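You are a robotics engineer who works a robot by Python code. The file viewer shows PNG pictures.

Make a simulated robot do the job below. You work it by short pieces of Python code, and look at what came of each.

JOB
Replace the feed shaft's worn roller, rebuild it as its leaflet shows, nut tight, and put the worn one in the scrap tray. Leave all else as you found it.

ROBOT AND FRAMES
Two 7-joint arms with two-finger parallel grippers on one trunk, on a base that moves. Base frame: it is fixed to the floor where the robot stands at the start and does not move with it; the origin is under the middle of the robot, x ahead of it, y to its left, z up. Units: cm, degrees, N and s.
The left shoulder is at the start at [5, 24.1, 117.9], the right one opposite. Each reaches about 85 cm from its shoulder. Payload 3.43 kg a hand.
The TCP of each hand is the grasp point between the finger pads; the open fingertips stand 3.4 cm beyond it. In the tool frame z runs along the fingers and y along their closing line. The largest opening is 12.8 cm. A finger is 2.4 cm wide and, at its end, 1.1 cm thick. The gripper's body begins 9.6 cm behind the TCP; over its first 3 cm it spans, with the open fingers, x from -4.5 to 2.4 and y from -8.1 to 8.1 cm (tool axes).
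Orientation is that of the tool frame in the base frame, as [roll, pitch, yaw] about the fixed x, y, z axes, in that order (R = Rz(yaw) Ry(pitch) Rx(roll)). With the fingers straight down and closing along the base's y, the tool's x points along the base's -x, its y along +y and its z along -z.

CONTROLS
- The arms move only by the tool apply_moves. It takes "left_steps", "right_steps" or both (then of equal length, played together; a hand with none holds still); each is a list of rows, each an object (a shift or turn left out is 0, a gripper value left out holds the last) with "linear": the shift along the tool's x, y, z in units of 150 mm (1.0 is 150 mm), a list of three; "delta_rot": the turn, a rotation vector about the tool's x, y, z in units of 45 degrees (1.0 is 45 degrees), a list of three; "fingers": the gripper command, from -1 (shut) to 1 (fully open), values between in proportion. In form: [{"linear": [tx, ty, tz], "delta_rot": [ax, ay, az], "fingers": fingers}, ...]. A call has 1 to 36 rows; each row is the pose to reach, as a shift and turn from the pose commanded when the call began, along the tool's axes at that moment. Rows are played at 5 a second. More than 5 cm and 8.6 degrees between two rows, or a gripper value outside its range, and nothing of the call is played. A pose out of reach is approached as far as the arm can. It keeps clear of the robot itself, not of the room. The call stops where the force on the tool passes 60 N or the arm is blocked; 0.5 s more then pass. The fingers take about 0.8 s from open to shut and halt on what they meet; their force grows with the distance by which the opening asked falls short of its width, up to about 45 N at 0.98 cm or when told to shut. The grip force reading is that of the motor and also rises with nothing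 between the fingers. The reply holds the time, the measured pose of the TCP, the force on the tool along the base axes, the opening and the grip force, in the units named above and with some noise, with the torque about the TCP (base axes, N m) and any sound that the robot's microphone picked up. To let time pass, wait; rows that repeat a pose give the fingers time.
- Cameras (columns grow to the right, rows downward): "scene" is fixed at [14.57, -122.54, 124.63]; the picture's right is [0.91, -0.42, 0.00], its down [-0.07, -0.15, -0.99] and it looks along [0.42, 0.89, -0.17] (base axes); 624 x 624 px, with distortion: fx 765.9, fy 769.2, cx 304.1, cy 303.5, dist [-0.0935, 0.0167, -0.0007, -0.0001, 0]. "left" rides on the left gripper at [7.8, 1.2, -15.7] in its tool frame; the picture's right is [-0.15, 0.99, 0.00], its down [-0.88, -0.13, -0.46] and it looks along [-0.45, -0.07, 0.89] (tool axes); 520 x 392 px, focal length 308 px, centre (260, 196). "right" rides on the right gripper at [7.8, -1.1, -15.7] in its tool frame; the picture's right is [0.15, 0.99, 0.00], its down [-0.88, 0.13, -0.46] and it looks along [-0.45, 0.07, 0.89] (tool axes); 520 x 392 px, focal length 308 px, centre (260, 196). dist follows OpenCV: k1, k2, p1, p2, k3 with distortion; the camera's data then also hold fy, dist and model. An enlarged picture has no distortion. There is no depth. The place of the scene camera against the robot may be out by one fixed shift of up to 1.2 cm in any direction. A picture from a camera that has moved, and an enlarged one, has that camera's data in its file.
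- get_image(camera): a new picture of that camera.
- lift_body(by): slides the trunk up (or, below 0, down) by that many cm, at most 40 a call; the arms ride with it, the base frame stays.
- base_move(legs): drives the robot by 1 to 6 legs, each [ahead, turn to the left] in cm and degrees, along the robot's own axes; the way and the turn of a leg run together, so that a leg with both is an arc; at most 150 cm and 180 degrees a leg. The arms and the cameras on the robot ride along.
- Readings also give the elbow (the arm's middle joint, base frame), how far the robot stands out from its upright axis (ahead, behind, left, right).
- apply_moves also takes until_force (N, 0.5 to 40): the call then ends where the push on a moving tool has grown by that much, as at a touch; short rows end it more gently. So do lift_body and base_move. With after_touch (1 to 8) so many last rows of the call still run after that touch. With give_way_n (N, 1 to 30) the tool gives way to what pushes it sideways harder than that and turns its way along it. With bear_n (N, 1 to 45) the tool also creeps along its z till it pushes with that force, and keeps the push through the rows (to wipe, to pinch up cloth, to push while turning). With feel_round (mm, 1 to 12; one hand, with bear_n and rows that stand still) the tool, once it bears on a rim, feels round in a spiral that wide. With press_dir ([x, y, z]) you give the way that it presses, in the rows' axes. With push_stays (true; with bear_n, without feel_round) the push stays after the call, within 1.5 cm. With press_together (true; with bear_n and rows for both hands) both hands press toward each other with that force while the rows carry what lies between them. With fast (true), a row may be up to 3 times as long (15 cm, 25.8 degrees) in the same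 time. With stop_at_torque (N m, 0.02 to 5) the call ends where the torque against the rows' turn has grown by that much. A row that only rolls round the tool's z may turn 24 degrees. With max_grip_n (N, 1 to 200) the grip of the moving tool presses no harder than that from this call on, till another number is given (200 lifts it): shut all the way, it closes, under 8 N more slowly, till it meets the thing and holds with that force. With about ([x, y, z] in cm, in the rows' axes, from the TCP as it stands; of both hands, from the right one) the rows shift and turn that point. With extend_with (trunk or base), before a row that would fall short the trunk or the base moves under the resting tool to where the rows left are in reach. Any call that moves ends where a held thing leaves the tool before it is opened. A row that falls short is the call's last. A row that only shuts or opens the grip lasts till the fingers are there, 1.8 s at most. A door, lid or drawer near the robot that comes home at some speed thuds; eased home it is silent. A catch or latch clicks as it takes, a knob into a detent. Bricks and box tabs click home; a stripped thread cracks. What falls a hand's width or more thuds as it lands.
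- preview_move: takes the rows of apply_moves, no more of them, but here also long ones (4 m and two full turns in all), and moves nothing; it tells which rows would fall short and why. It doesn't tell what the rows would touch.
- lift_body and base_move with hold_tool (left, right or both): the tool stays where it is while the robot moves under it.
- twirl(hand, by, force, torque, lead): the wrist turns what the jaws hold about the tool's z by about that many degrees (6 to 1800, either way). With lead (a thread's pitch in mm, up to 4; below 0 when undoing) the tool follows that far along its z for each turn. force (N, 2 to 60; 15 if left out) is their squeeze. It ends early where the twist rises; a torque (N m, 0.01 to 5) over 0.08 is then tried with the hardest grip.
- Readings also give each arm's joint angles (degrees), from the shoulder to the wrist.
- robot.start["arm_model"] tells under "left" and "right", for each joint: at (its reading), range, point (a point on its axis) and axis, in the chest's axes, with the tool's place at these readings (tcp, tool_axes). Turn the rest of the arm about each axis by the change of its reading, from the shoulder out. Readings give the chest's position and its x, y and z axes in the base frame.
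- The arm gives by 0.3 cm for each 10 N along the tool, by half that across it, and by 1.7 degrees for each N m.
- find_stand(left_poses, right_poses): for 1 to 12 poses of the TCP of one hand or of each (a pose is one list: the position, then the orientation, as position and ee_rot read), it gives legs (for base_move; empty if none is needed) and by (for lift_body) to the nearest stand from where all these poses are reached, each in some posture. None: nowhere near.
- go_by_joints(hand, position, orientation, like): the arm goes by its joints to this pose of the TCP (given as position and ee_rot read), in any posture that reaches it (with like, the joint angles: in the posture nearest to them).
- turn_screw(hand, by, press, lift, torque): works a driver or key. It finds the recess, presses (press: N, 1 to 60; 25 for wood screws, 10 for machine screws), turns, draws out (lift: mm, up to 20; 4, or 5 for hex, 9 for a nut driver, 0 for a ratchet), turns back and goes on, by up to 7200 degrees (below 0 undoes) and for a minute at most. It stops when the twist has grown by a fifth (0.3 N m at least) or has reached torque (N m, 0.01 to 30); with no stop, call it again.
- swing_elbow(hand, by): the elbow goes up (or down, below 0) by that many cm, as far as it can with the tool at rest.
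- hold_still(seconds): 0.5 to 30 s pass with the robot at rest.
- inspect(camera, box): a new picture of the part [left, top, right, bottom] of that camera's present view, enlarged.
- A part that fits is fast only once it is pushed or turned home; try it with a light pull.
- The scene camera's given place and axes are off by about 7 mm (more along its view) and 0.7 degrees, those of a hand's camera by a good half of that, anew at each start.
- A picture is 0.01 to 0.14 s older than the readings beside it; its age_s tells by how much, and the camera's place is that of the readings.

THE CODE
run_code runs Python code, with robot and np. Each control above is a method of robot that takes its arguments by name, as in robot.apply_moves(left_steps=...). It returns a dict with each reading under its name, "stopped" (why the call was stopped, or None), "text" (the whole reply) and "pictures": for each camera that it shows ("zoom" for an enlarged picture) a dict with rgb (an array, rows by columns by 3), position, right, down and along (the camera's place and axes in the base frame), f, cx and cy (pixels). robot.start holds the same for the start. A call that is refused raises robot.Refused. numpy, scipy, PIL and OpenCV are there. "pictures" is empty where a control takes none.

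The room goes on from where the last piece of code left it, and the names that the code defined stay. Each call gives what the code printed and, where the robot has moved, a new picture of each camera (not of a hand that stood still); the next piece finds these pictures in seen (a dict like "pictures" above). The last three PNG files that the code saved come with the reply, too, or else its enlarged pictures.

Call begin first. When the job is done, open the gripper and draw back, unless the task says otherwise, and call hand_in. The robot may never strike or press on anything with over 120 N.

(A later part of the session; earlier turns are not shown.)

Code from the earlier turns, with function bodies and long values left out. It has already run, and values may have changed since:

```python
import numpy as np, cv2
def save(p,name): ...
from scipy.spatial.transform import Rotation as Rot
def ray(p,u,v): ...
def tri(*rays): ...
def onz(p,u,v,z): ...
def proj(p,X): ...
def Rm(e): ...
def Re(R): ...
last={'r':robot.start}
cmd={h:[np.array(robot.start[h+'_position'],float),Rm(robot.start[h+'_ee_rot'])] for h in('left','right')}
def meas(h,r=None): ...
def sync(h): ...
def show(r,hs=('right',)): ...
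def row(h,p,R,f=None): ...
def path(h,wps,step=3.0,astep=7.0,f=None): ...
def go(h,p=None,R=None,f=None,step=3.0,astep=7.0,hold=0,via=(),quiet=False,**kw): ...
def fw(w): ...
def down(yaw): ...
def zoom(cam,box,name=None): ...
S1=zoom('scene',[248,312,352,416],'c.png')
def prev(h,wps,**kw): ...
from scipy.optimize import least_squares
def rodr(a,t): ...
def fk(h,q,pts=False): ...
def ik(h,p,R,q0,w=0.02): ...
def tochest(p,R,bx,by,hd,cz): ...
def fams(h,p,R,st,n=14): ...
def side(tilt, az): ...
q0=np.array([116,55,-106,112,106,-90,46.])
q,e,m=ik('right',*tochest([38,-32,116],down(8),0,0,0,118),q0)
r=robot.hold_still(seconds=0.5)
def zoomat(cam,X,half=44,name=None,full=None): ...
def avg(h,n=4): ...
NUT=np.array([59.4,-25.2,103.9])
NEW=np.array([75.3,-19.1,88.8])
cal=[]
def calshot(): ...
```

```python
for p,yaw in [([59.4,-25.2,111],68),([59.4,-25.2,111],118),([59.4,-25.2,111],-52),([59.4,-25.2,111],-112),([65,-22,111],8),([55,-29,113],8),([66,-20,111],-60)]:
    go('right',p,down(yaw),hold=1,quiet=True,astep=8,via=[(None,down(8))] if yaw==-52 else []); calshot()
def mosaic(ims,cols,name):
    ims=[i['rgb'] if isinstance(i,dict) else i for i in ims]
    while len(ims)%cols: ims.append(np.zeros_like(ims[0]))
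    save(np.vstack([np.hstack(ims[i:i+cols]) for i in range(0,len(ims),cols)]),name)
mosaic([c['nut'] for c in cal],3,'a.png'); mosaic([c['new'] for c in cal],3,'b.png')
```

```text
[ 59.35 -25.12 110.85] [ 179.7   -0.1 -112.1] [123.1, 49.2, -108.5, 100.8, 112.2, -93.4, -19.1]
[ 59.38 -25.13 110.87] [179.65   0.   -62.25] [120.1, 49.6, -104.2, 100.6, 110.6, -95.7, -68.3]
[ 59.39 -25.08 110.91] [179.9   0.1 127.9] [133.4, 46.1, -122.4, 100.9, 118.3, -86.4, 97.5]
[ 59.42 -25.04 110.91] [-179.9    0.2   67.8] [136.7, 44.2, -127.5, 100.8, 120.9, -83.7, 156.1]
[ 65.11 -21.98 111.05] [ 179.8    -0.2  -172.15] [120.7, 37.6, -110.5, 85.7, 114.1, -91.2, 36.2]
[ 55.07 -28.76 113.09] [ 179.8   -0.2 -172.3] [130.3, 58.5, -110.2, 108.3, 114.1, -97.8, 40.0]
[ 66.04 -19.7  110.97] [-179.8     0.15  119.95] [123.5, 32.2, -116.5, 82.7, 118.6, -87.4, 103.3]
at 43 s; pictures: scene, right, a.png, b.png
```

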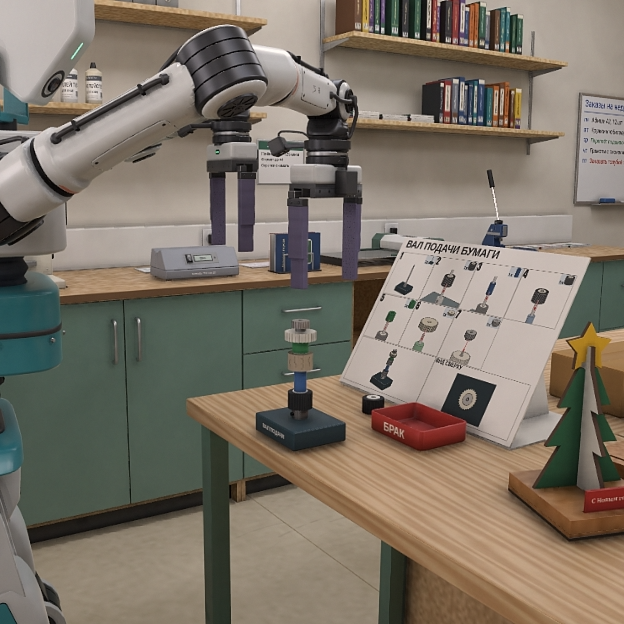

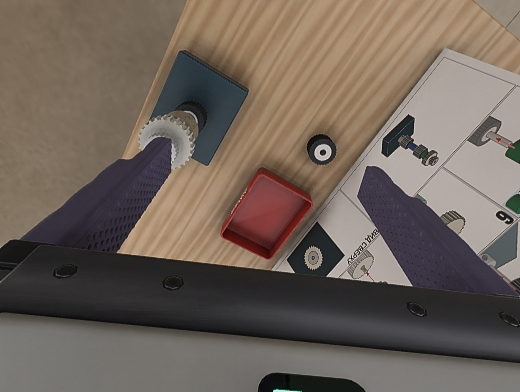

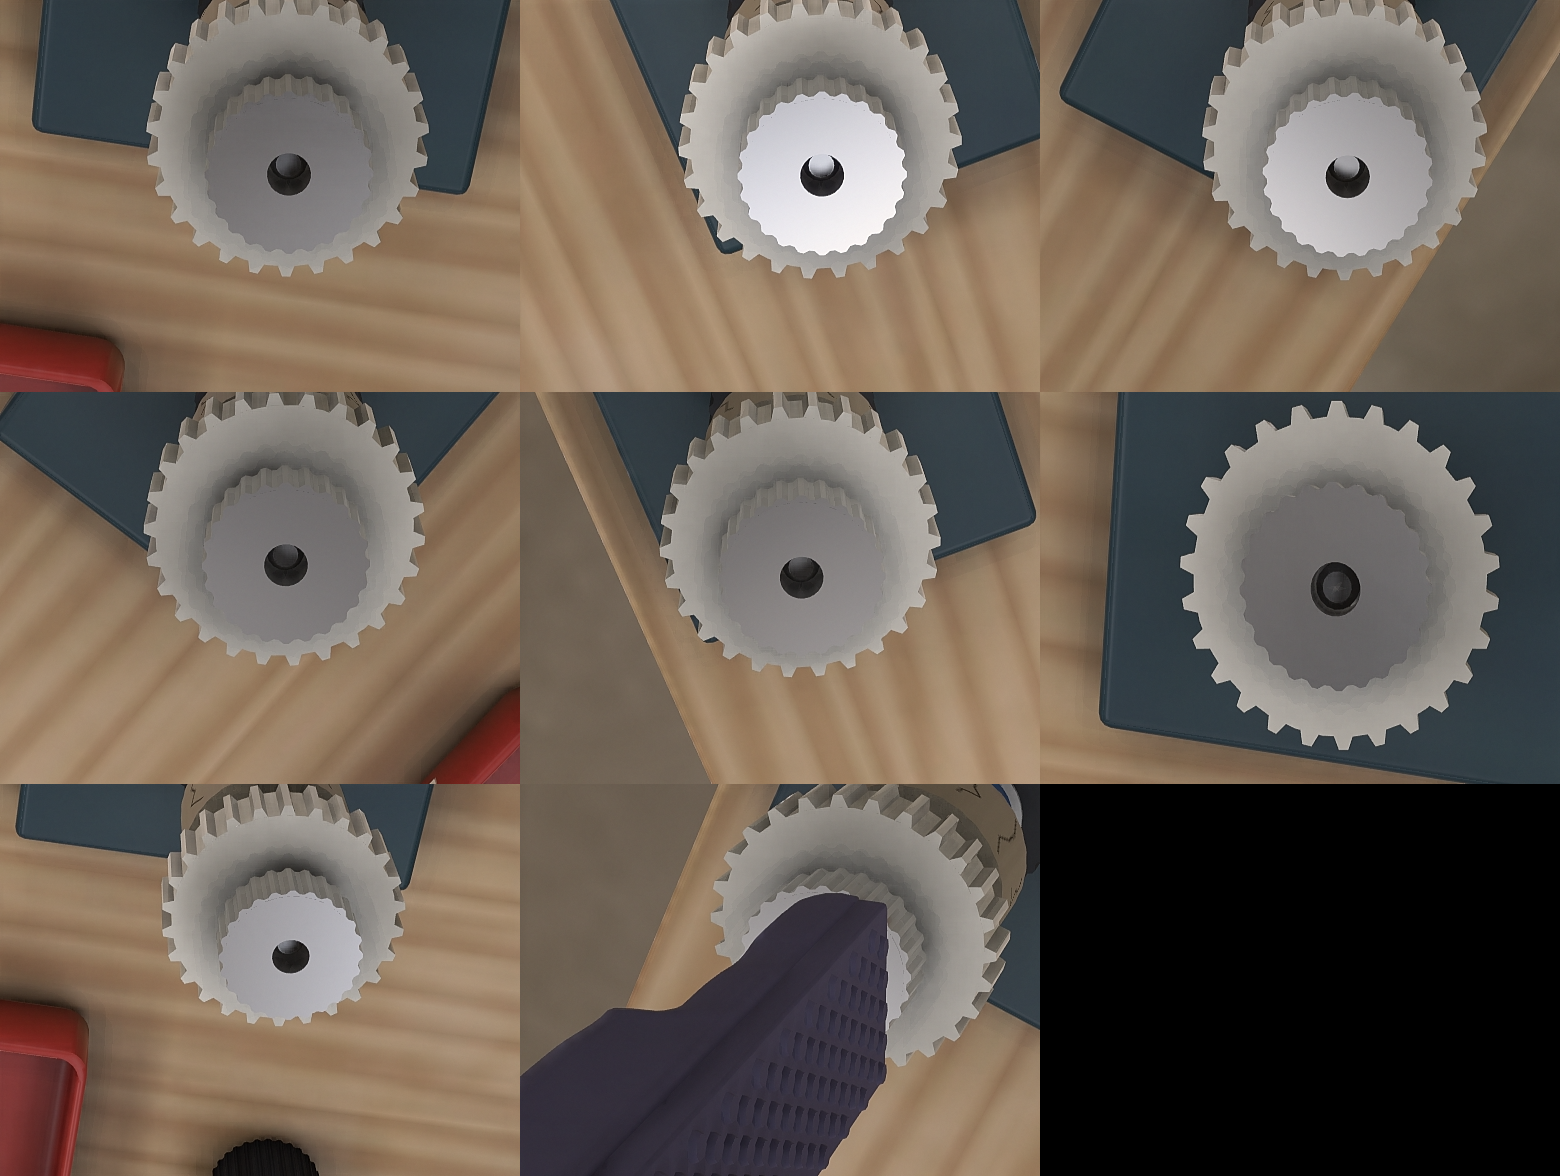

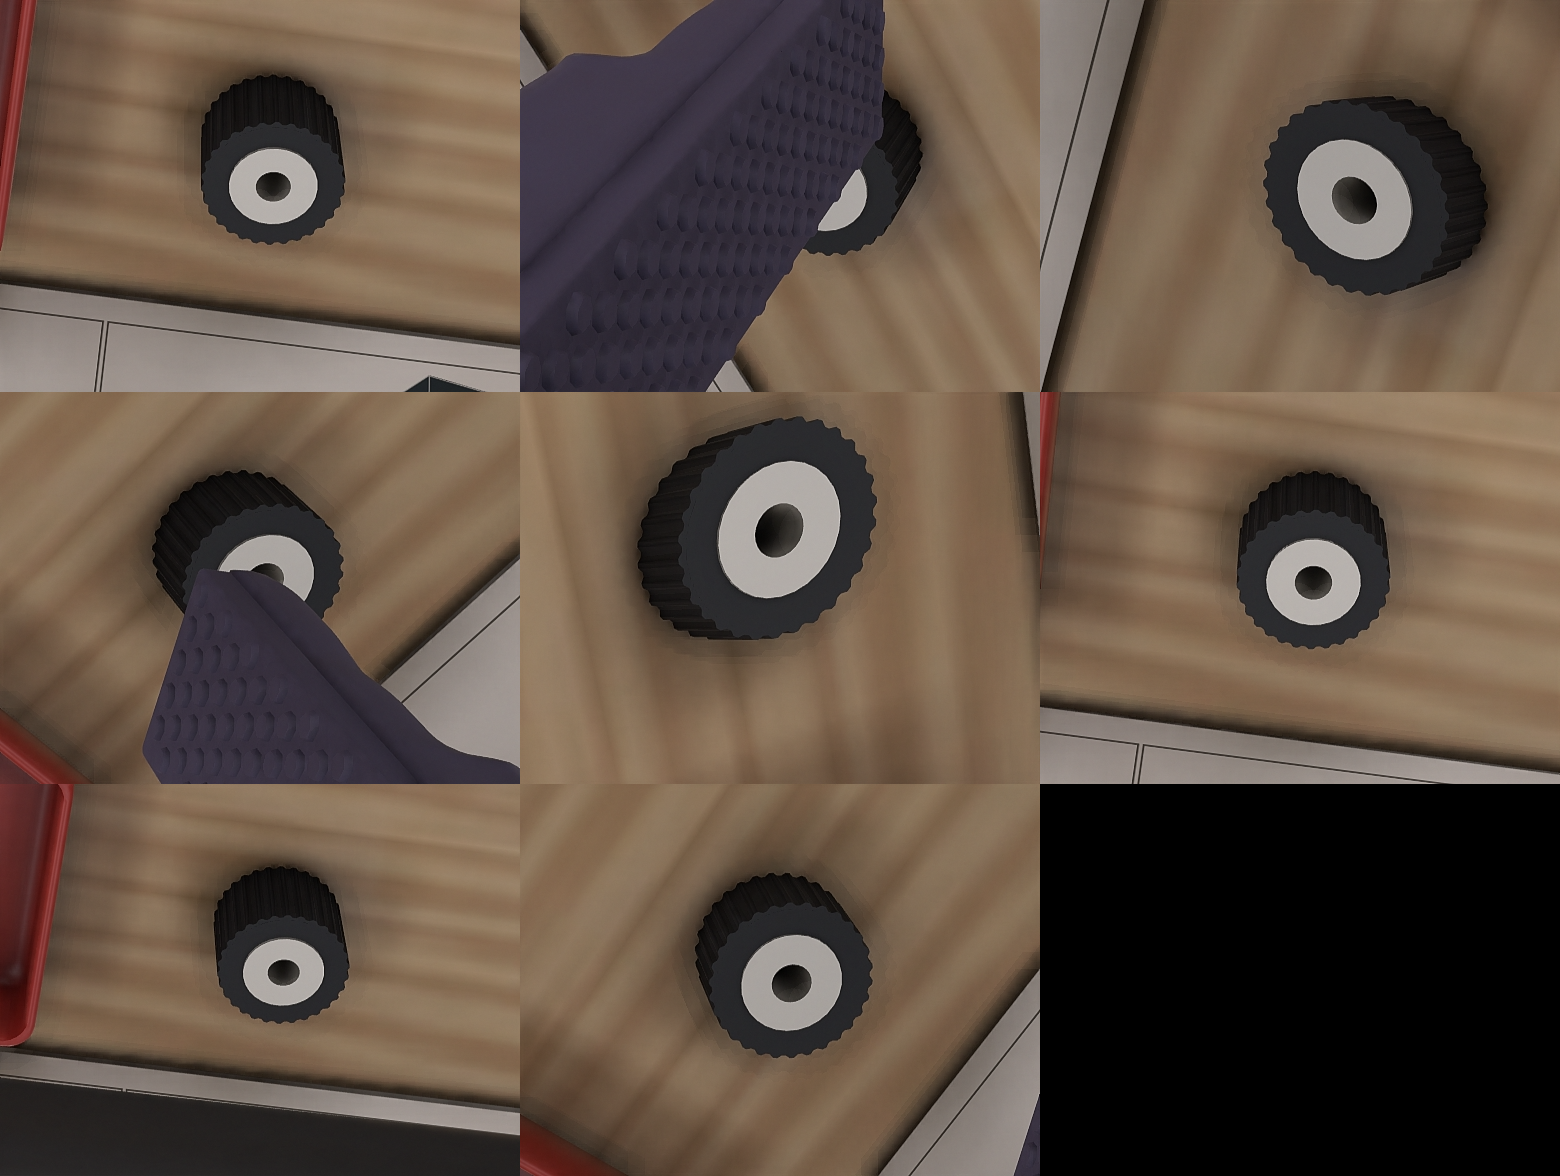

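```python
obsN={0:(289,174.5),1:(302,175),2:(307.5,176.5),3:(286,173),4:(281.5,185.5),5:(295.5,197),6:(290.5,172.5)}
obsW={0:(273.3,186.3),2:(314.5,200),4:(259,138),5:(273.5,190),6:(283.5,188),7:(271.5,199)}
def corr(p,x):
    A=np.c_[p['right'],p['down'],p['along']]
    q=dict(p);q['position']=np.array(p['position'])+A@x[:3];B=A@Rot.from_rotvec(np.radians(x[3:6])).as_matrix()
    q['right'],q['down'],q['along']=B.T
    return q
for c in cal:
    for k in('nut','full'):
        A=np.c_[c[k]['right'],c[k]['down'],c[k]['along']]
        print(c['R'].T@(c[k]['position']-c['p']),Re(c['R'].T@A),end=' | ')
    print()
def res(x):
    out=[]
    for k,ob,X in(('nut',obsN,x[6:9]),('new',obsW,x[9:12])):
        for i,uv in ob.items():
            q=corr(cal[i][k],x); dist=np.linalg.norm(X-q['position'])
            out+=list((proj(q,X)-uv)*dist/q['f']/0.04)
    return np.r_[out,x[:3]/0.3,x[3:6]/0.4]
s=least_squares(res,np.r_[np.zeros(6),NUT,NEW]); print(s.x,s.fun)
print(np.sqrt(np.diag(np.linalg.inv(s.jac.T@s.jac))))
CR=s.x[:6].copy()
F1=zoom('right',[130,120,210,180],'a.png');F2=zoom('right',[335,150,415,210],'b.png')
```

```text
[  7.76  -1.12 -15.6 ] [-27.11  -0.07  81.61] | [  7.76  -1.12 -15.6 ] [-27.11  -0.07  81.61] | 
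[  7.64  -1.05 -15.74] [-27.15  -0.06  81.6 ] | [  7.64  -1.05 -15.74] [-27.15  -0.06  81.6 ] | 
[  7.7   -1.14 -15.81] [-27.12  -0.14  81.43] | [  7.7   -1.14 -15.81] [-27.12  -0.14  81.43] | 
[  7.81  -1.16 -15.69] [-26.93  -0.14  81.62] | [  7.81  -1.16 -15.69] [-26.93  -0.14  81.62] | 
[  7.7   -1.26 -15.75] [-26.97  -0.13  81.5 ] | [  7.7   -1.26 -15.75] [-26.97  -0.13  81.5 ] | 
[  7.72  -1.09 -15.52] [-27.16  -0.04  81.65] | [  7.72  -1.09 -15.52] [-27.16  -0.04  81.65] | 
[  7.85  -1.11 -15.53] [-27.17   0.06  81.49] | [  7.85  -1.11 -15.53] [-27.17   0.06  81.49] | 
[  7.62  -1.28 -15.64] [-27.     0.07  81.6 ] | [  7.62  -1.28 -15.64] [-27.     0.07  81.6 ] | 
[ -0.44   0.19   0.03   0.64  -0.34   0.84  59.3  -25.25 102.9   75.39
 -19.39  87.76] [ 1.13 -0.95 -1.05  0.01 -1.82  1.6  -0.21  1.66  1.65 -0.36 -0.01 -2.28
 -0.74 -0.82  1.1  -1.02 -0.72  1.76  1.19  0.77  0.32 -0.24 -1.89 -1.
  0.71  0.71 -1.47  0.64  0.1   1.61 -0.85  2.11]
[0.04 0.15 0.27 0.11 0.09 0.14 0.02 0.02 0.31 0.06 0.04 0.34]
at 43 s; pictures: a.png, b.png
```

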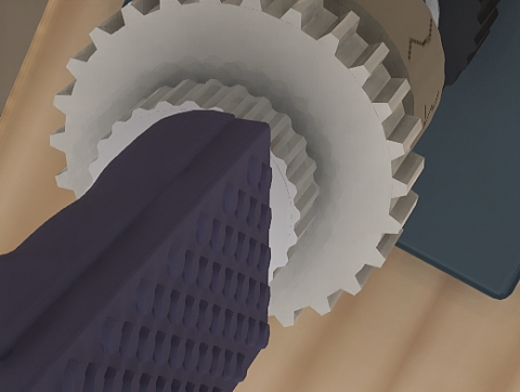

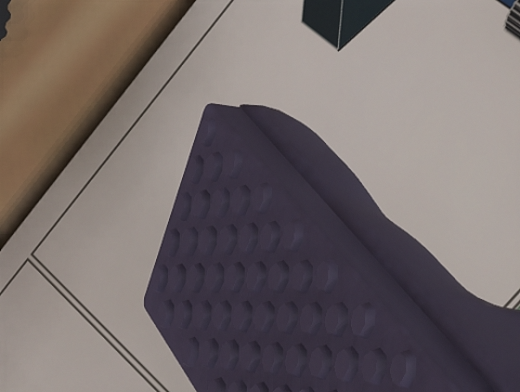

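```python
MP=np.mean([c['R'].T@(c['full']['position']-c['p']) for c in cal],0)
MR=Rot.from_matrix([c['R'].T@np.c_[c['full']['right'],c['full']['down'],c['full']['along']] for c in cal]).mean().as_matrix()
print(MP,MR)
def withpose(p,pos,R,x,mp=None,mr=None):
    mp=MP if mp is None else mp; mr=MR if mr is None else mr
    q=dict(p);q['position']=pos+R@mp;q['right'],q['down'],q['along']=(R@mr).T
    return corr(q,x)
tips=[(F1,(270,123),[1.2,-6.4,3.4]),(F1,(270,345),[-1.2,-6.4,3.4]),(F2,(207,103),[1.2,6.4,3.4]),(F2,(144,303),[-1.2,6.4,3.4])]
def res(x,wt):
    out=[]
    for k,ob,X in(('nut',obsN,x[6:9]),('new',obsW,x[9:12])):
        for i,uv in ob.items():
            q=withpose(cal[i][k],cal[i]['p'],cal[i]['R'],x); dist=np.linalg.norm(X-q['position'])
            out+=list((proj(q,X)-uv)*dist/q['f']/0.04)
    for F,uv,X in tips:
        q=withpose(F,np.zeros(3),np.eye(3),x); out+=list(wt*(proj(q,X)-uv)*21/q['f']/0.06)
    return np.r_[out,x[:3]/0.3,x[3:6]/0.4]
for wt in (0,1):
    s=least_squares(res,np.r_[np.zeros(6),NUT,NEW],args=(wt,)); print(s.x,'\n',s.fun)
    print(np.sqrt(np.diag(np.linalg.inv(s.jac.T@s.jac))))
    for F,uv,X in tips: print(onz(withpose(F,np.zeros(3),np.eye(3),s.x),*uv,3.4))
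```

```text
[  7.73  -1.15 -15.66] [[ 0.15 -0.88 -0.45]
 [ 0.99  0.13  0.07]
 [ 0.   -0.46  0.89]]
[ -0.49   0.35   0.19   0.94  -0.19   0.28  59.39 -25.34 103.    75.41
 -19.33  87.54] 
 [-0.41 -0.86 -0.78  1.66 -1.67  0.31 -0.48  0.71  1.74  0.55  1.09 -2.03
 -0.51 -1.07 -0.27 -0.99 -1.01  0.75  0.47  0.46  1.54  0.34  0.   -1.51
  0.05  1.76 -0.   -0.   -0.    0.    0.   -0.    0.    0.   -1.65  1.17
  0.62  2.35 -0.47  0.7 ]
[0.04 0.15 0.27 0.11 0.09 0.14 0.02 0.02 0.31 0.06 0.04 0.34]
[ 1.19 -6.39  3.4 ]
[-1.14 -6.35  3.4 ]
[1.19 6.33 3.4 ]
[-1.09  6.33  3.4 ]
[ -0.49   0.4    0.06   0.92  -0.2    0.3   59.38 -25.34 103.11  75.42
 -19.33  87.68] 
 [-0.45 -0.85 -0.8   1.72 -1.72  0.39 -0.55  0.71  1.63  0.58  1.03 -1.86
 -0.52 -1.2  -0.27 -1.03 -1.06  0.81  0.51  0.46  1.5   0.36  0.06 -1.63
  0.04  1.86  0.4  -0.61 -0.24  0.13  0.42 -0.73 -0.05  0.94 -1.62  1.32
  0.21  2.29 -0.51  0.74]
[0.04 0.05 0.07 0.1  0.08 0.12 0.02 0.02 0.09 0.06 0.04 0.17]
[ 1.16 -6.42  3.4 ]
[-1.19 -6.39  3.4 ]
[1.15 6.39 3.4 ]
[-1.14  6.39  3.4 ]
at 43 s; pictures: none, as the robot has not moved
```

```python
CR=s.x[:6].copy(); NUT=s.x[6:9].copy(); NEW=s.x[9:12].copy()
def C(i,k='full'): return withpose(cal[i][k],cal[i]['p'],cal[i]['R'],CR)
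for a,b in [((315,79),(181,50)),((305,152),(249,89)),((215,140),(208,165))]:
    print(tri(ray(C(0),*a),ray(C(7),*b)))
print([onz(C(0),*uv,88.5) for uv in [(221,65),(315,79),(305,152),(215,140)]])
print('tray',[onz(C(7),*uv,88) for uv in [(261,165),(314,197),(273,260),(220,234)]])
print('tray',[onz(C(0),*uv,88) for uv in [(233,189),(225,243),(144,230)]])
# scene camera: shift so that the nut matches
o,d=ray(S1,316,50); t=(NUT-o)@d; SH=NUT-(o+t*d); print('scene shift',SH)
def sc(p):
    q=dict(p);q['position']=np.array(p['position'])+SH;return q
def axz(p,u,v,A=None):
    A=NUT if A is None else A
    o,d=ray(p,u,v); t=((A[:2]-o[:2])@d[:2])/(d[:2]@d[:2]); X=o+t*d
    return round(X[2],2),round(float(d[0]*(X[1]-A[1])-d[1]*(X[0]-A[0]))/np.linalg.norm(d[:2]),2)
for n,uv in dict(nuttop=(262,50),knurl=(262,92),geartop=(219,118),gearbot=(219,165),green=(265,240),rolltop=(240,243),rollbot=(240,339),blue=(276,470),blacktop=(238,475),blackbot=(238,570)).items(): print(n,axz(sc(S1),*uv))
print('table edge',[onz(C(0),*uv,85.2) for uv in [(0,10),(476,90)]])
```

```text
(array([ 54.09, -20.38,  87.41]), [0.017, 0.017])
(array([ 62.74, -18.77,  88.63]), [0.091, 0.091])
(array([ 64.5 , -30.18,  87.73]), [0.129, 0.129])
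[array([ 55.61, -31.44,  88.5 ]), array([ 54.03, -20.58,  88.5 ]), array([ 62.7 , -18.69,  88.5 ]), array([ 64.38, -30.2 ,  88.5 ])]
tray [array([ 69.94, -25.61,  88.  ]), array([ 78.73, -24.77,  88.  ]), array([ 81.14, -36.85,  88.  ]), array([ 71.89, -38.01,  88.  ])]
tray [array([ 70.63, -26.34,  88.  ]), array([ 79.7 , -25.33,  88.  ]), array([ 80.77, -37.38,  88.  ])]
scene shift [-0.3  -0.07 -1.01]
nuttop (np.float64(103.11), np.float64(1.29))
knurl (np.float64(102.09), np.float64(1.29))
geartop (np.float64(101.47), np.float64(2.32))
gearbot (np.float64(100.32), np.float64(2.32))
green (np.float64(98.47), np.float64(1.23))
rolltop (np.float64(98.41), np.float64(1.83))
rollbot (np.float64(96.04), np.float64(1.84))
blue (np.float64(92.77), np.float64(0.98))
blacktop (np.float64(92.65), np.float64(1.9))
blackbot (np.float64(90.26), np.float64(1.9))
table edge [array([ 57.26, -57.67,  85.2 ]), array([49.67,  0.38, 85.2 ])]
at 43 s; pictures: none, as the robot has not moved
```

```python
AX=NUT[:2].copy(); YAW=8.5
go('right',[*AX,112],down(YAW),hold=1)
cmd['left']=list(avg('left'))
RL=side(30,YAW-90)
ey=np.array([-np.sin(np.radians(YAW)),np.cos(np.radians(YAW)),0]);ex=np.array([ey[1],-ey[0],0])
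tip=np.r_[AX,87.3]+2.0*ey
PL=tip-3.4*RL[:,2]; PLpre=PL-9*RL[:,2]
print(PL,PLpre)
prev('left',[([56,-3,108],side(60,YAW-90)),(PLpre,RL),(PL,RL)])
r=go('left',[56,-3,108],side(60,YAW-90),hold=1); print(r['left_joint angles'],r['left_elbow'])
```

```text
right p [59.35, -25.21, 111.86] e [179.7, -0.1, -171.4] F [0.0, 1.1, -0.6] T [-0.01, -0.01, -0.02] w 12.79 g 0.1 | stop None t 45.6
[ 58.65 -20.45  89.  ] [ 57.5  -12.74  93.5 ]
every row is in reach
left p [55.95, -3.01, 107.78] e [179.8, -29.9, -81.5] F [-0.2, 0.8, 0.1] T [-0.03, 0.0, 0.01] w 12.8 g 0.1 | stop None t 51.1
[102.1, 29.9, -90.0, 109.4, -76.9, 62.4, -2.1] [46.98, 37.65, 126.47]
at 51 s; pictures: scene, right, left
```

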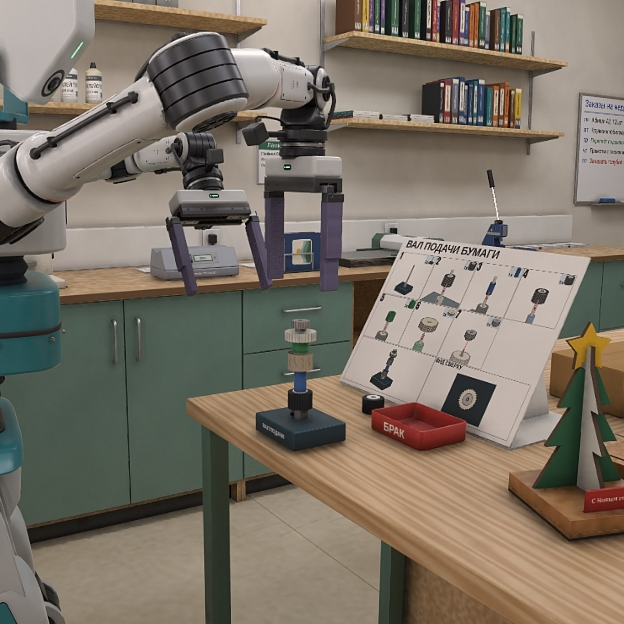

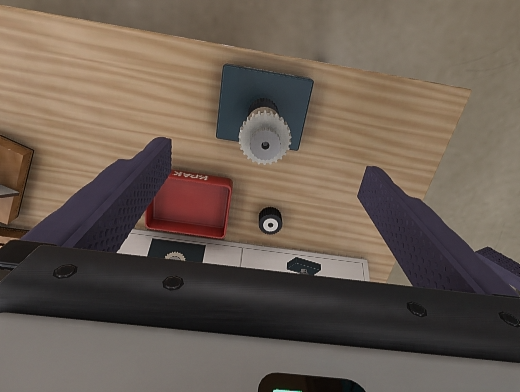

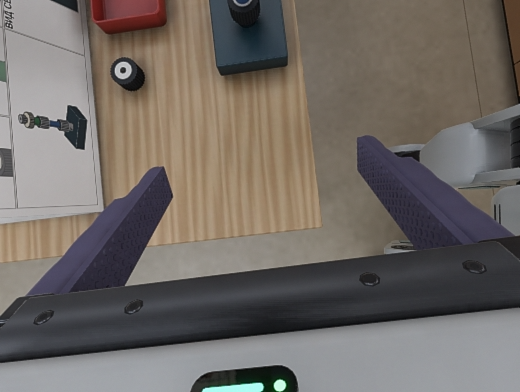

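```python
r=go('left',PLpre,RL,hold=2,step=2.0,astep=5); print(r['left_joint angles'],r['left_elbow'])
print(avg('left',2)[0],PLpre)
```

```text
left p [57.54, -12.53, 93.52] e [180.0, -59.9, -81.8] F [0.7, -0.1, 0.2] T [0.03, 0.02, -0.02] w 12.8 g 0.0 | stop None t 53.3
[72.6, 26.0, -97.8, 101.9, -101.1, 18.8, -8.8] [47.3, 35.75, 111.58]
[ 57.55 -12.52  93.54] [ 57.5  -12.74  93.5 ]
at 54 s; pictures: scene, left
```

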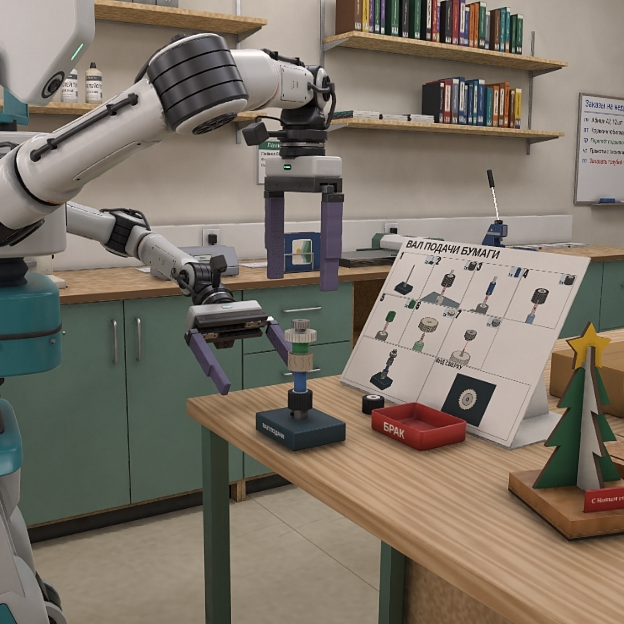

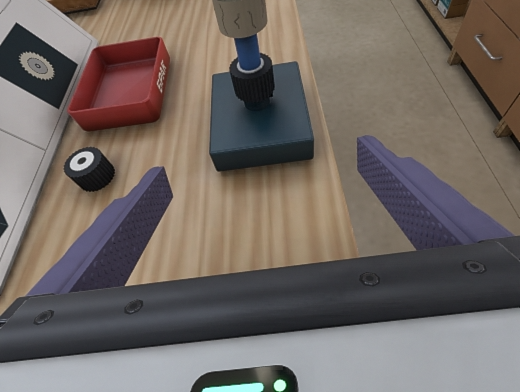

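```python
L=seen['left']
print([onz(L,*uv,88.2) for uv in [(210,156),(314,140),(212,74),(297,62)]])
r=go('left',PL,RL,hold=1,step=1.0,until_force=8)
print(avg('left',2)[0],PL)
zoom('scene',[220,340,380,500],'a.png')
```

```text
[array([ 63.27, -20.03,  88.2 ]), array([ 54.39, -21.45,  88.2 ]), array([ 64.86, -31.32,  88.2 ]), array([ 55.88, -32.35,  88.2 ])]
left p [58.51, -20.54, 88.96] e [179.9, -59.9, -81.7] F [0.3, 0.3, 0.8] T [0.02, -0.02, 0.01] w 12.8 g 0.3 | stop None t 58.3
[ 58.52 -20.49  88.97] [ 58.65 -20.45  89.  ]
at 59 s; pictures: scene, left, a.png
```

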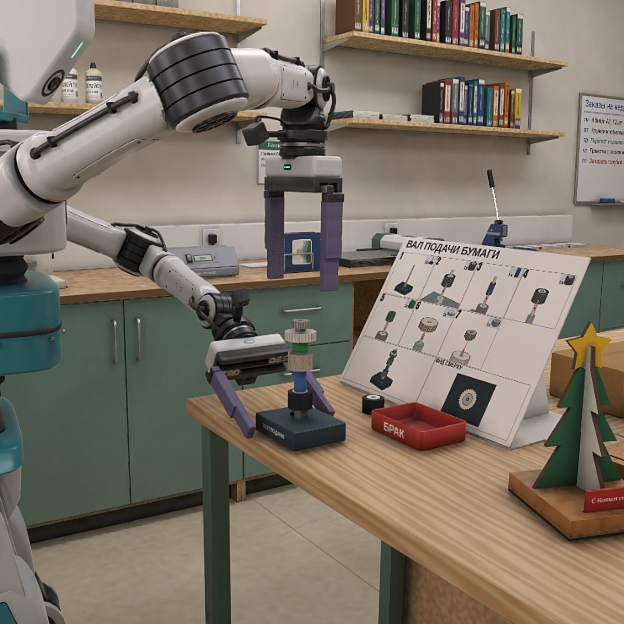

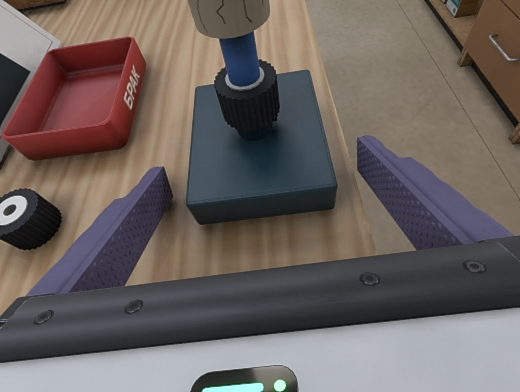

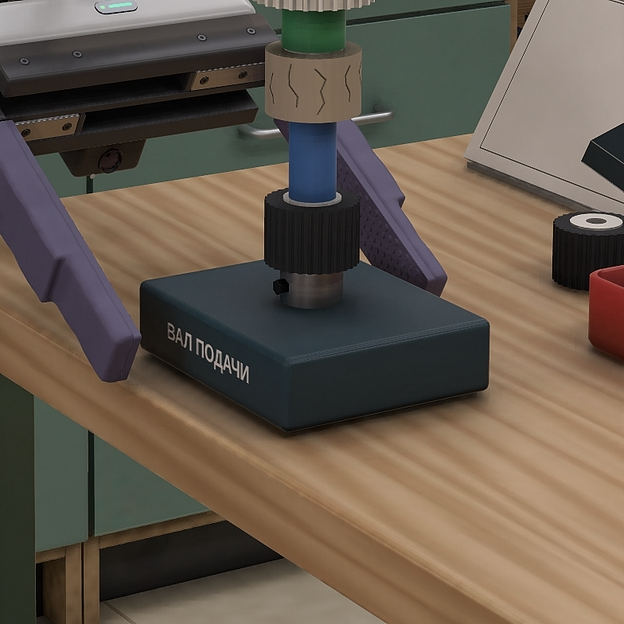

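```python
go('left',PL+[0.1,0,0],RL,f=fw(10),hold=3)
go('left',f=-1,hold=6,max_grip_n=10)
go('left',f=-1,hold=4,max_grip_n=40)
def shotR(X,half=44,name=None,n=2):
    p,R=avg('right',n)
    full=withpose(robot.get_image(camera='right')['pictures']['right'],p,R,CR)
    return withpose(zoomat('right',X,half,name,full=full),p,R,CR)
Z=shotR(NUT,44,'a.png',4); print(proj(Z,NUT)); show(last['r'],('left','right'))
```

```text
left p [58.63, -20.31, 88.84] e [180.0, -59.9, -81.7] F [1.0, 0.1, 0.0] T [-0.06, 0.01, 0.01] w 9.97 g 0.1 | stop None t 60.2
left p [58.77, -20.29, 88.95] e [180.0, -59.9, -81.8] F [-0.7, -0.7, 0.1] T [0.02, 0.01, -0.07] w 9.04 g 10.4 | stop None t 62.8
left p [58.73, -20.28, 88.95] e [179.9, -59.9, -81.6] F [2.5, 0.1, 0.0] T [-0.21, 0.06, -0.35] w 9.02 g 39.9 | stop None t 63.9
[259.91 196.17]
left p [58.59, -20.28, 88.96] e [179.8, -59.9, -81.3] F [0.8, 0.0, -0.5] T [0.09, -0.26, 0.37] w 8.98 g 38.1 | stop None t 66.0
right p [59.34, -25.19, 111.89] e [179.8, -0.2, -171.6] F [-0.1, -0.3, 0.0] T [0.01, 0.03, 0.02] w 12.79 g 0.0 | stop None t 66.0
at 66 s; pictures: scene, left, a.png
```

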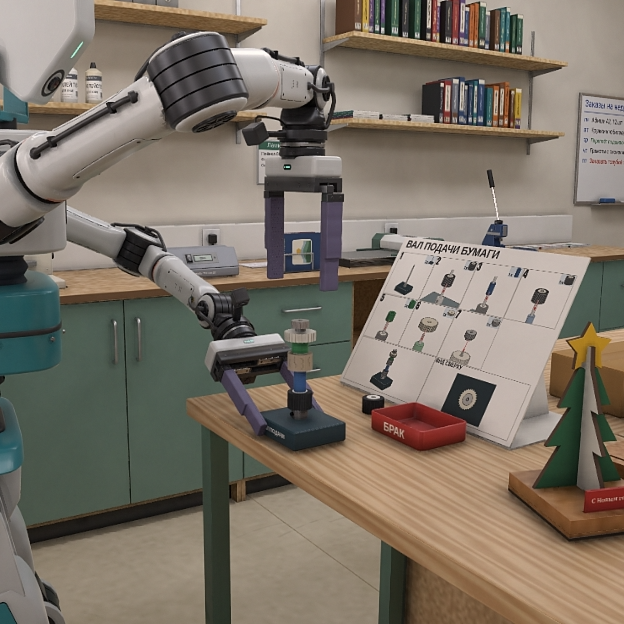

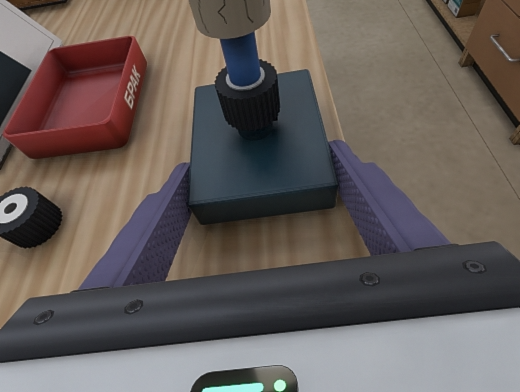

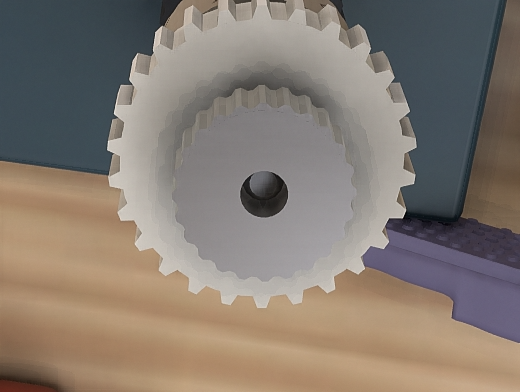

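```python
print(onz(Z,264,194,NUT[2]))
AX=(onz(Z,264,194,NUT[2])[:2]+NUT[:2])/2; print(AX)
def fine(h,p,R,n=2,tol=0.04,atol=0.2,navg=3,**kw):
    p=np.array(p,float)
    for i in range(n+1):
        pm,Rm_=avg(h,navg); e=p-pm; er=Rot.from_matrix(R@Rm_.T).as_rotvec(degrees=True)
        if (np.abs(e).max()<tol and np.abs(er).max()<atol) or i==n: break
        # the command is re-labelled so that it matches what is measured
        cmd[h]=[pm,Rm_]
        go(h,p,R,hold=1,quiet=True,**kw)
    print('fine',h,'err',e,er); return pm,Rm_
go('right',[*AX,108],down(YAW),f=fw(4.2),hold=3,step=1.5)
fine('right',[*AX,108],down(YAW))
go('right',[*AX,105.3],down(YAW),step=0.5,hold=1,until_force=4)
fine('right',[*AX,105.3],down(YAW))
zoom('scene',[248,280,352,384],'a.png');Z=shotR(NUT,50,'b.png')
```

```text
[ 59.34 -25.29 103.11]
[ 59.36 -25.32]
right p [59.27, -25.35, 107.98] e [-179.9, 0.1, -171.6] F [-0.3, -0.3, 0.0] T [0.0, 0.0, -0.01] w 4.2 g 0.1 | stop None t 67.4
fine right err [-0.02 -0.27  0.16] [0.17 0.23 0.1 ]
right p [59.4, -25.15, 105.26] e [-179.8, 0.2, -171.6] F [-0.1, 0.3, -0.7] T [0.01, 0.0, 0.01] w 4.2 g 0.2 | stop None t 74.8
fine right err [0.07 0.06 0.01] [ 0.02 -0.1  -0.4 ]
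at 82 s; pictures: scene, right, a.png, b.png
```

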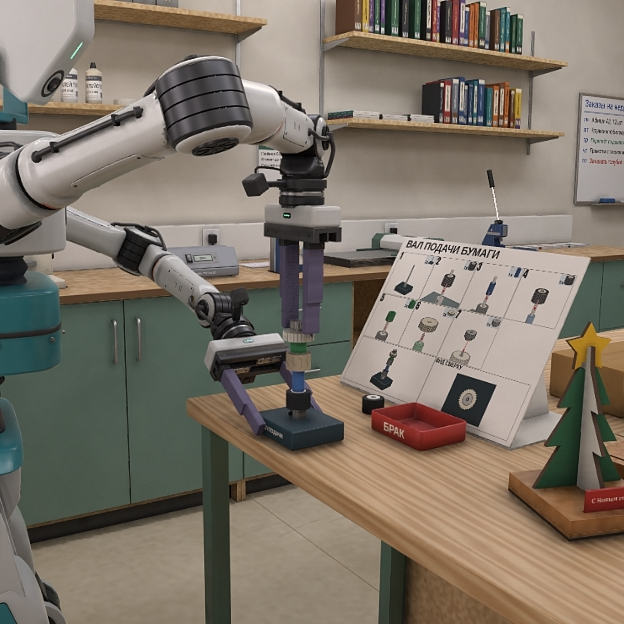

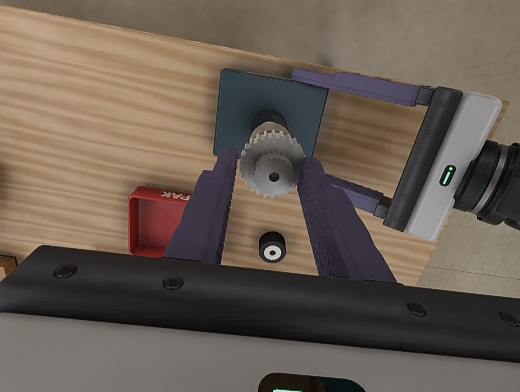

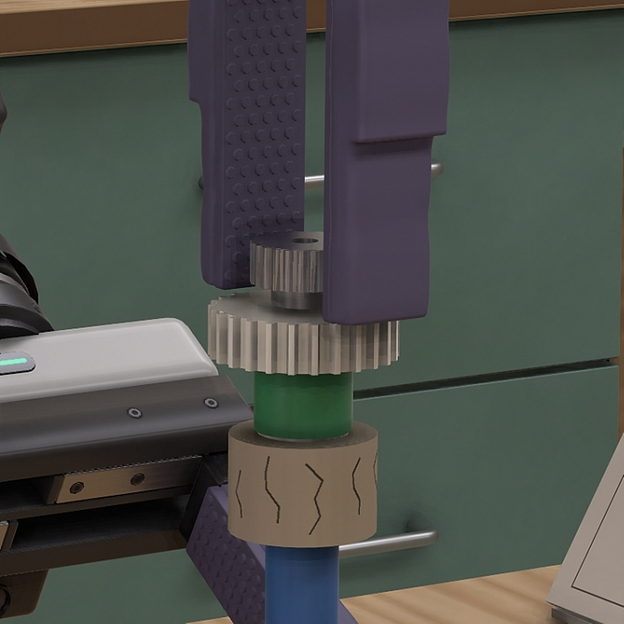

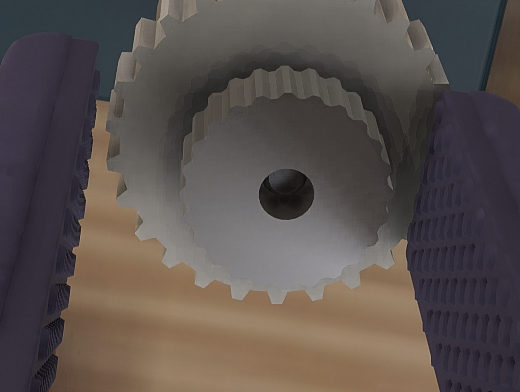

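```python
print(onz(Z,286.5,194,NUT[2]))
for i in range(6):
    r=robot.hold_still(seconds=1); last['r']=r; show(r,('left','right')); print(r['chest position'],r['robot x, y, heading'])
Z=shotR(NUT,50,'b.png')
zoom('scene',[220,340,380,500],'a.png')
```

```text
[ 59.26 -25.06 103.11]
left p [58.5, -20.1, 89.0] e [179.8, -59.8, -81.8] F [-5.5, 3.4, -0.3] T [0.33, -0.3, 0.19] w 8.98 g 38.1 | stop None t 82.6
right p [59.29, -25.37, 105.3] e [-180.0, -0.1, -171.1] F [0.1, -0.1, 0.1] T [-0.01, 0.0, 0.0] w 4.2 g 0.0 | stop None t 82.6
[14.83, 0.07, 120.91] [15.23, 0.05, -0.2]
left p [58.5, -20.1, 89.0] e [179.8, -59.7, -81.8] F [-4.6, 2.1, 0.1] T [0.59, -0.03, 0.25] w 8.98 g 37.3 | stop None t 83.6
right p [59.28, -25.37, 105.3] e [-180.0, -0.1, -171.1] F [0.0, 0.5, 1.4] T [-0.01, -0.02, 0.01] w 4.2 g 0.1 | stop None t 83.6
[14.81, 0.07, 120.91] [15.23, 0.05, -0.2]
left p [58.5, -20.11, 89.0] e [179.8, -59.7, -81.8] F [-5.8, 3.1, 0.0] T [0.34, -0.35, 0.28] w 8.98 g 37.9 | stop None t 84.6
right p [59.29, -25.38, 105.29] e [-180.0, -0.1, -171.1] F [-0.1, 0.1, 1.1] T [-0.02, -0.02, 0.02] w 4.2 g 0.0 | stop None t 84.6
[14.83, 0.06, 120.91] [15.23, 0.05, -0.2]
left p [58.49, -20.11, 89.0] e [179.8, -59.7, -81.8] F [-5.6, 7.6, 0.9] T [0.3, 0.31, -0.73] w 8.98 g 37.9 | stop None t 85.6
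right p [59.29, -25.38, 105.29] e [-180.0, -0.1, -171.1] F [0.2, 0.6, 0.6] T [0.03, 0.04, -0.03] w 4.2 g 0.2 | stop None t 85.6
[14.83, 0.06, 120.91] [15.23, 0.05, -0.2]
left p [58.49, -20.1, 89.0] e [179.8, -59.7, -81.8] F [-5.3, 4.6, 0.1] T [-0.18, -0.13, 0.0] w 8.98 g 38.0 | stop None t 86.6
right p [59.29, -25.38, 105.3] e [-180.0, -0.1, -171.1] F [0.0, -0.5, -0.6] T [0.0, -0.01, -0.03] w 4.2 g 0.1 | stop None t 86.6
[14.82, 0.06, 120.91] [15.23, 0.05, -0.2]
left p [58.5, -20.11, 89.0] e [179.8, -59.7, -81.8] F [-4.0, 1.5, -0.1] T [0.61, -0.13, -0.05] w 8.98 g 37.8 | stop None t 87.6
right p [59.29, -25.38, 105.3] e [-180.0, -0.1, -171.1] F [0.6, -0.4, -0.1] T [-0.04, 0.0, 0.01] w 4.2 g 0.0 | stop None t 87.6
[14.82, 0.06, 120.91] [15.23, 0.05, -0.2]
at 89 s; pictures: scene, b.png, a.png
```

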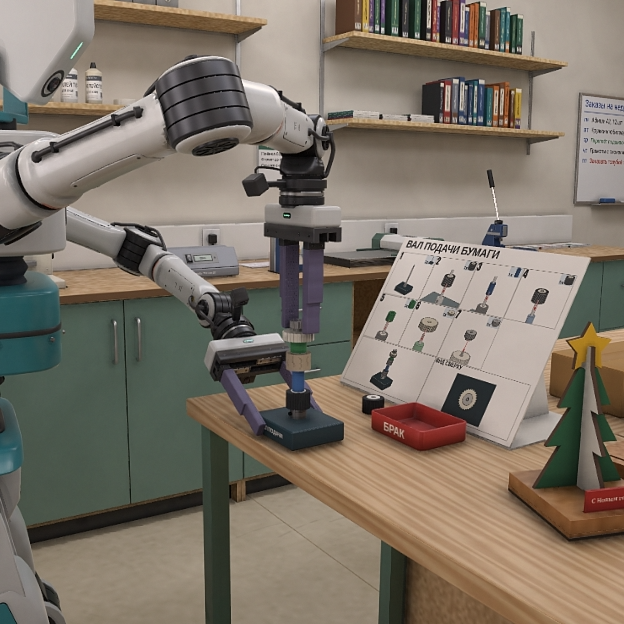

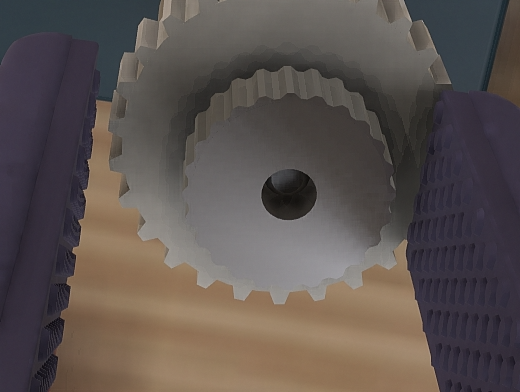

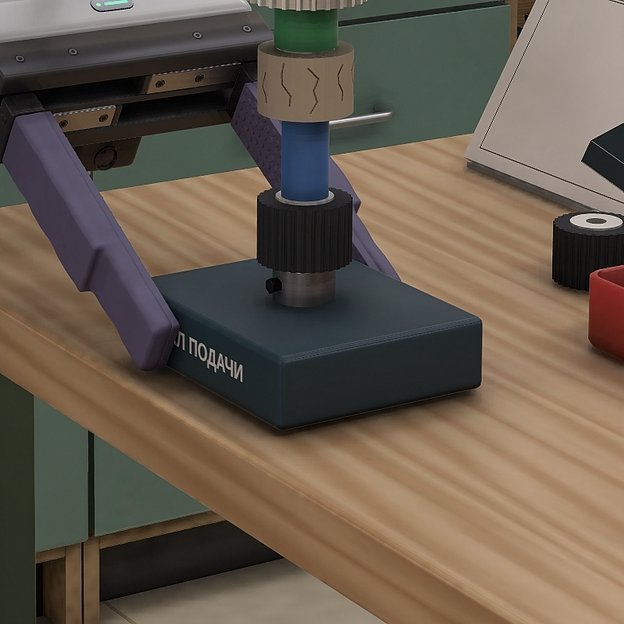

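```python
N2=onz(Z,289,194.5,NUT[2]); pm,Rr=meas('right'); print(N2,pm)
AX=N2[:2].copy()
cmd['right']=[pm,Rr]
go('right',[*AX,105.3],down(YAW),hold=2)
Z=shotR(np.r_[AX,NUT[2]],50,'b.png',1); show(last['r'],('left','right'))
pm,Rr=meas('right'); print('axis pixel',proj(Z,pm+Rr[:,2]*(pm[2]-NUT[2])))
```

```text
[ 59.26 -25.03 103.11] [ 59.29 -25.39 105.29]
right p [59.25, -25.05, 105.29] e [180.0, -0.3, -171.6] F [-0.1, 0.8, 0.4] T [0.01, 0.02, -0.03] w 4.2 g 0.0 | stop None t 89.3
left p [58.49, -20.1, 89.0] e [179.8, -59.7, -81.8] F [-5.8, 2.9, -0.8] T [0.3, -0.23, 0.34] w 8.98 g 38.3 | stop None t 89.8
right p [59.25, -25.05, 105.28] e [180.0, -0.3, -171.6] F [-0.5, -0.7, -0.3] T [-0.03, 0.01, -0.01] w 4.2 g 0.1 | stop None t 89.8
axis pixel [260.36 194.26]
at 90 s; pictures: scene, right, b.png
```

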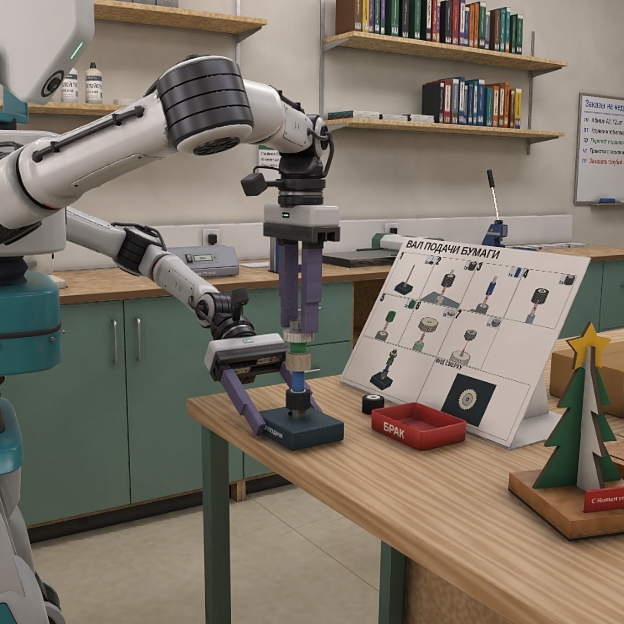

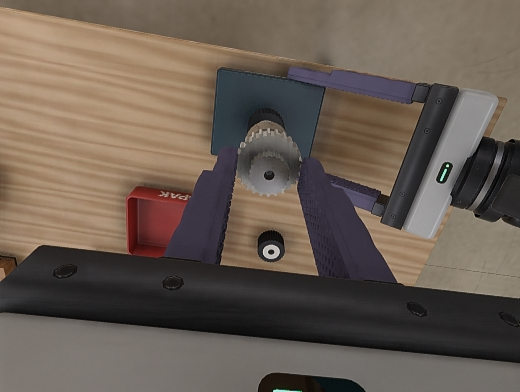

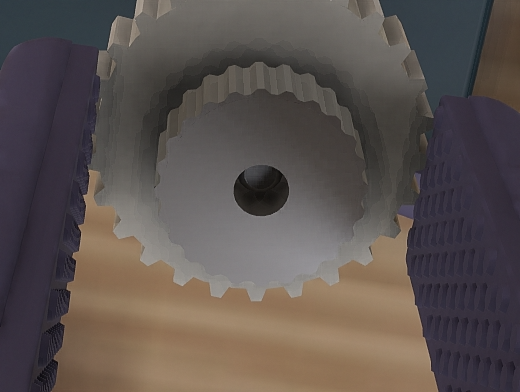

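```python
go('right',f=-1,hold=6,max_grip_n=45); show(last['r'],('left',))
Z0=shotR(np.r_[AX,NUT[2]],50,'a.png',1)
for a in (1.5,3,4.5,6,8,11,15,25):
    r=go('right',None,down(YAW+a),hold=2); print('    left',r['left_ft_force'],r['left_torque'],r['left_ee_rot'], [l for l in r['text'].split('\n') if 'sound' in l or 'hear' in l])
Z=shotR(np.r_[AX,NUT[2]],50,'b.png',1)
```

```text
right p [59.2, -25.04, 105.24] e [-179.9, -0.2, -171.7] F [1.0, -1.4, 1.0] T [-0.04, 0.0, -0.03] w 2.42 g 44.6 | stop None t 91.8
left p [58.5, -20.1, 89.0] e [179.9, -59.5, -81.9] F [-7.1, 8.0, 0.3] T [-0.4, 0.26, -0.97] w 8.98 g 37.5 | stop None t 91.8
right p [59.15, -24.95, 105.28] e [-179.9, -0.1, -170.5] F [1.1, -1.3, -0.7] T [0.02, -0.05, -0.24] w 2.42 g 44.9 | stop None t 93.0
    left [-7.3, 9.1, 0.2] [-0.36, 0.23, -0.59] [179.8, -59.6, -81.8] []
right p [59.11, -24.95, 105.28] e [-179.8, 0.0, -168.9] F [0.6, -0.8, 0.8] T [-0.02, -0.02, -0.21] w 2.42 g 44.9 | stop None t 93.7
    left [-5.7, 6.6, 0.7] [-0.03, 0.27, -0.64] [179.8, -59.6, -81.9] []
right p [59.13, -24.95, 105.28] e [-179.8, 0.1, -167.2] F [0.9, -1.3, 0.9] T [0.01, -0.06, -0.08] w 2.42 g 44.6 | stop None t 94.4
    left [-8.6, 12.8, 4.3] [-0.44, 0.55, -1.22] [179.9, -59.6, -81.8] []
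right p [59.15, -24.95, 105.28] e [-179.8, 0.0, -165.9] F [-0.1, -0.7, -0.4] T [-0.03, -0.03, -0.15] w 2.4 g 45.2 | stop None t 95.1
    left [-6.8, 2.6, 1.6] [0.64, -0.1, 0.18] [179.9, -59.6, -81.7] []
right p [59.16, -24.95, 105.28] e [-180.0, -0.2, -163.7] F [1.3, 0.1, -0.3] T [-0.02, 0.01, -0.09] w 2.39 g 45.2 | stop None t 95.8
    left [-5.2, 4.6, 1.0] [0.61, 0.2, -0.17] [179.9, -59.6, -81.7] []
right p [59.18, -24.96, 105.28] e [180.0, -0.2, -160.8] F [0.8, 0.1, 0.0] T [0.0, -0.03, -0.12] w 2.38 g 45.0 | stop None t 96.5
    left [-5.2, 7.0, 1.3] [0.14, 0.34, -0.75] [179.9, -59.6, -81.7] []
right p [59.16, -24.96, 105.29] e [-179.9, -0.2, -157.0] F [0.0, 0.4, -0.4] T [-0.02, 0.04, -0.17] w 2.34 g 44.9 | stop None t 97.4
    left [-5.9, 7.0, 0.2] [-0.16, 0.3, -0.69] [179.9, -59.6, -81.7] []
right p [59.18, -24.96, 105.29] e [-179.9, -0.3, -146.6] F [1.1, -1.2, -0.3] T [-0.02, -0.03, -0.12] w 2.34 g 45.4 | stop None t 98.3
    left [-7.0, 6.7, 1.2] [-0.35, 0.18, -0.77] [179.9, -59.5, -81.6] []
at 99 s; pictures: scene, right, a.png, b.png
```

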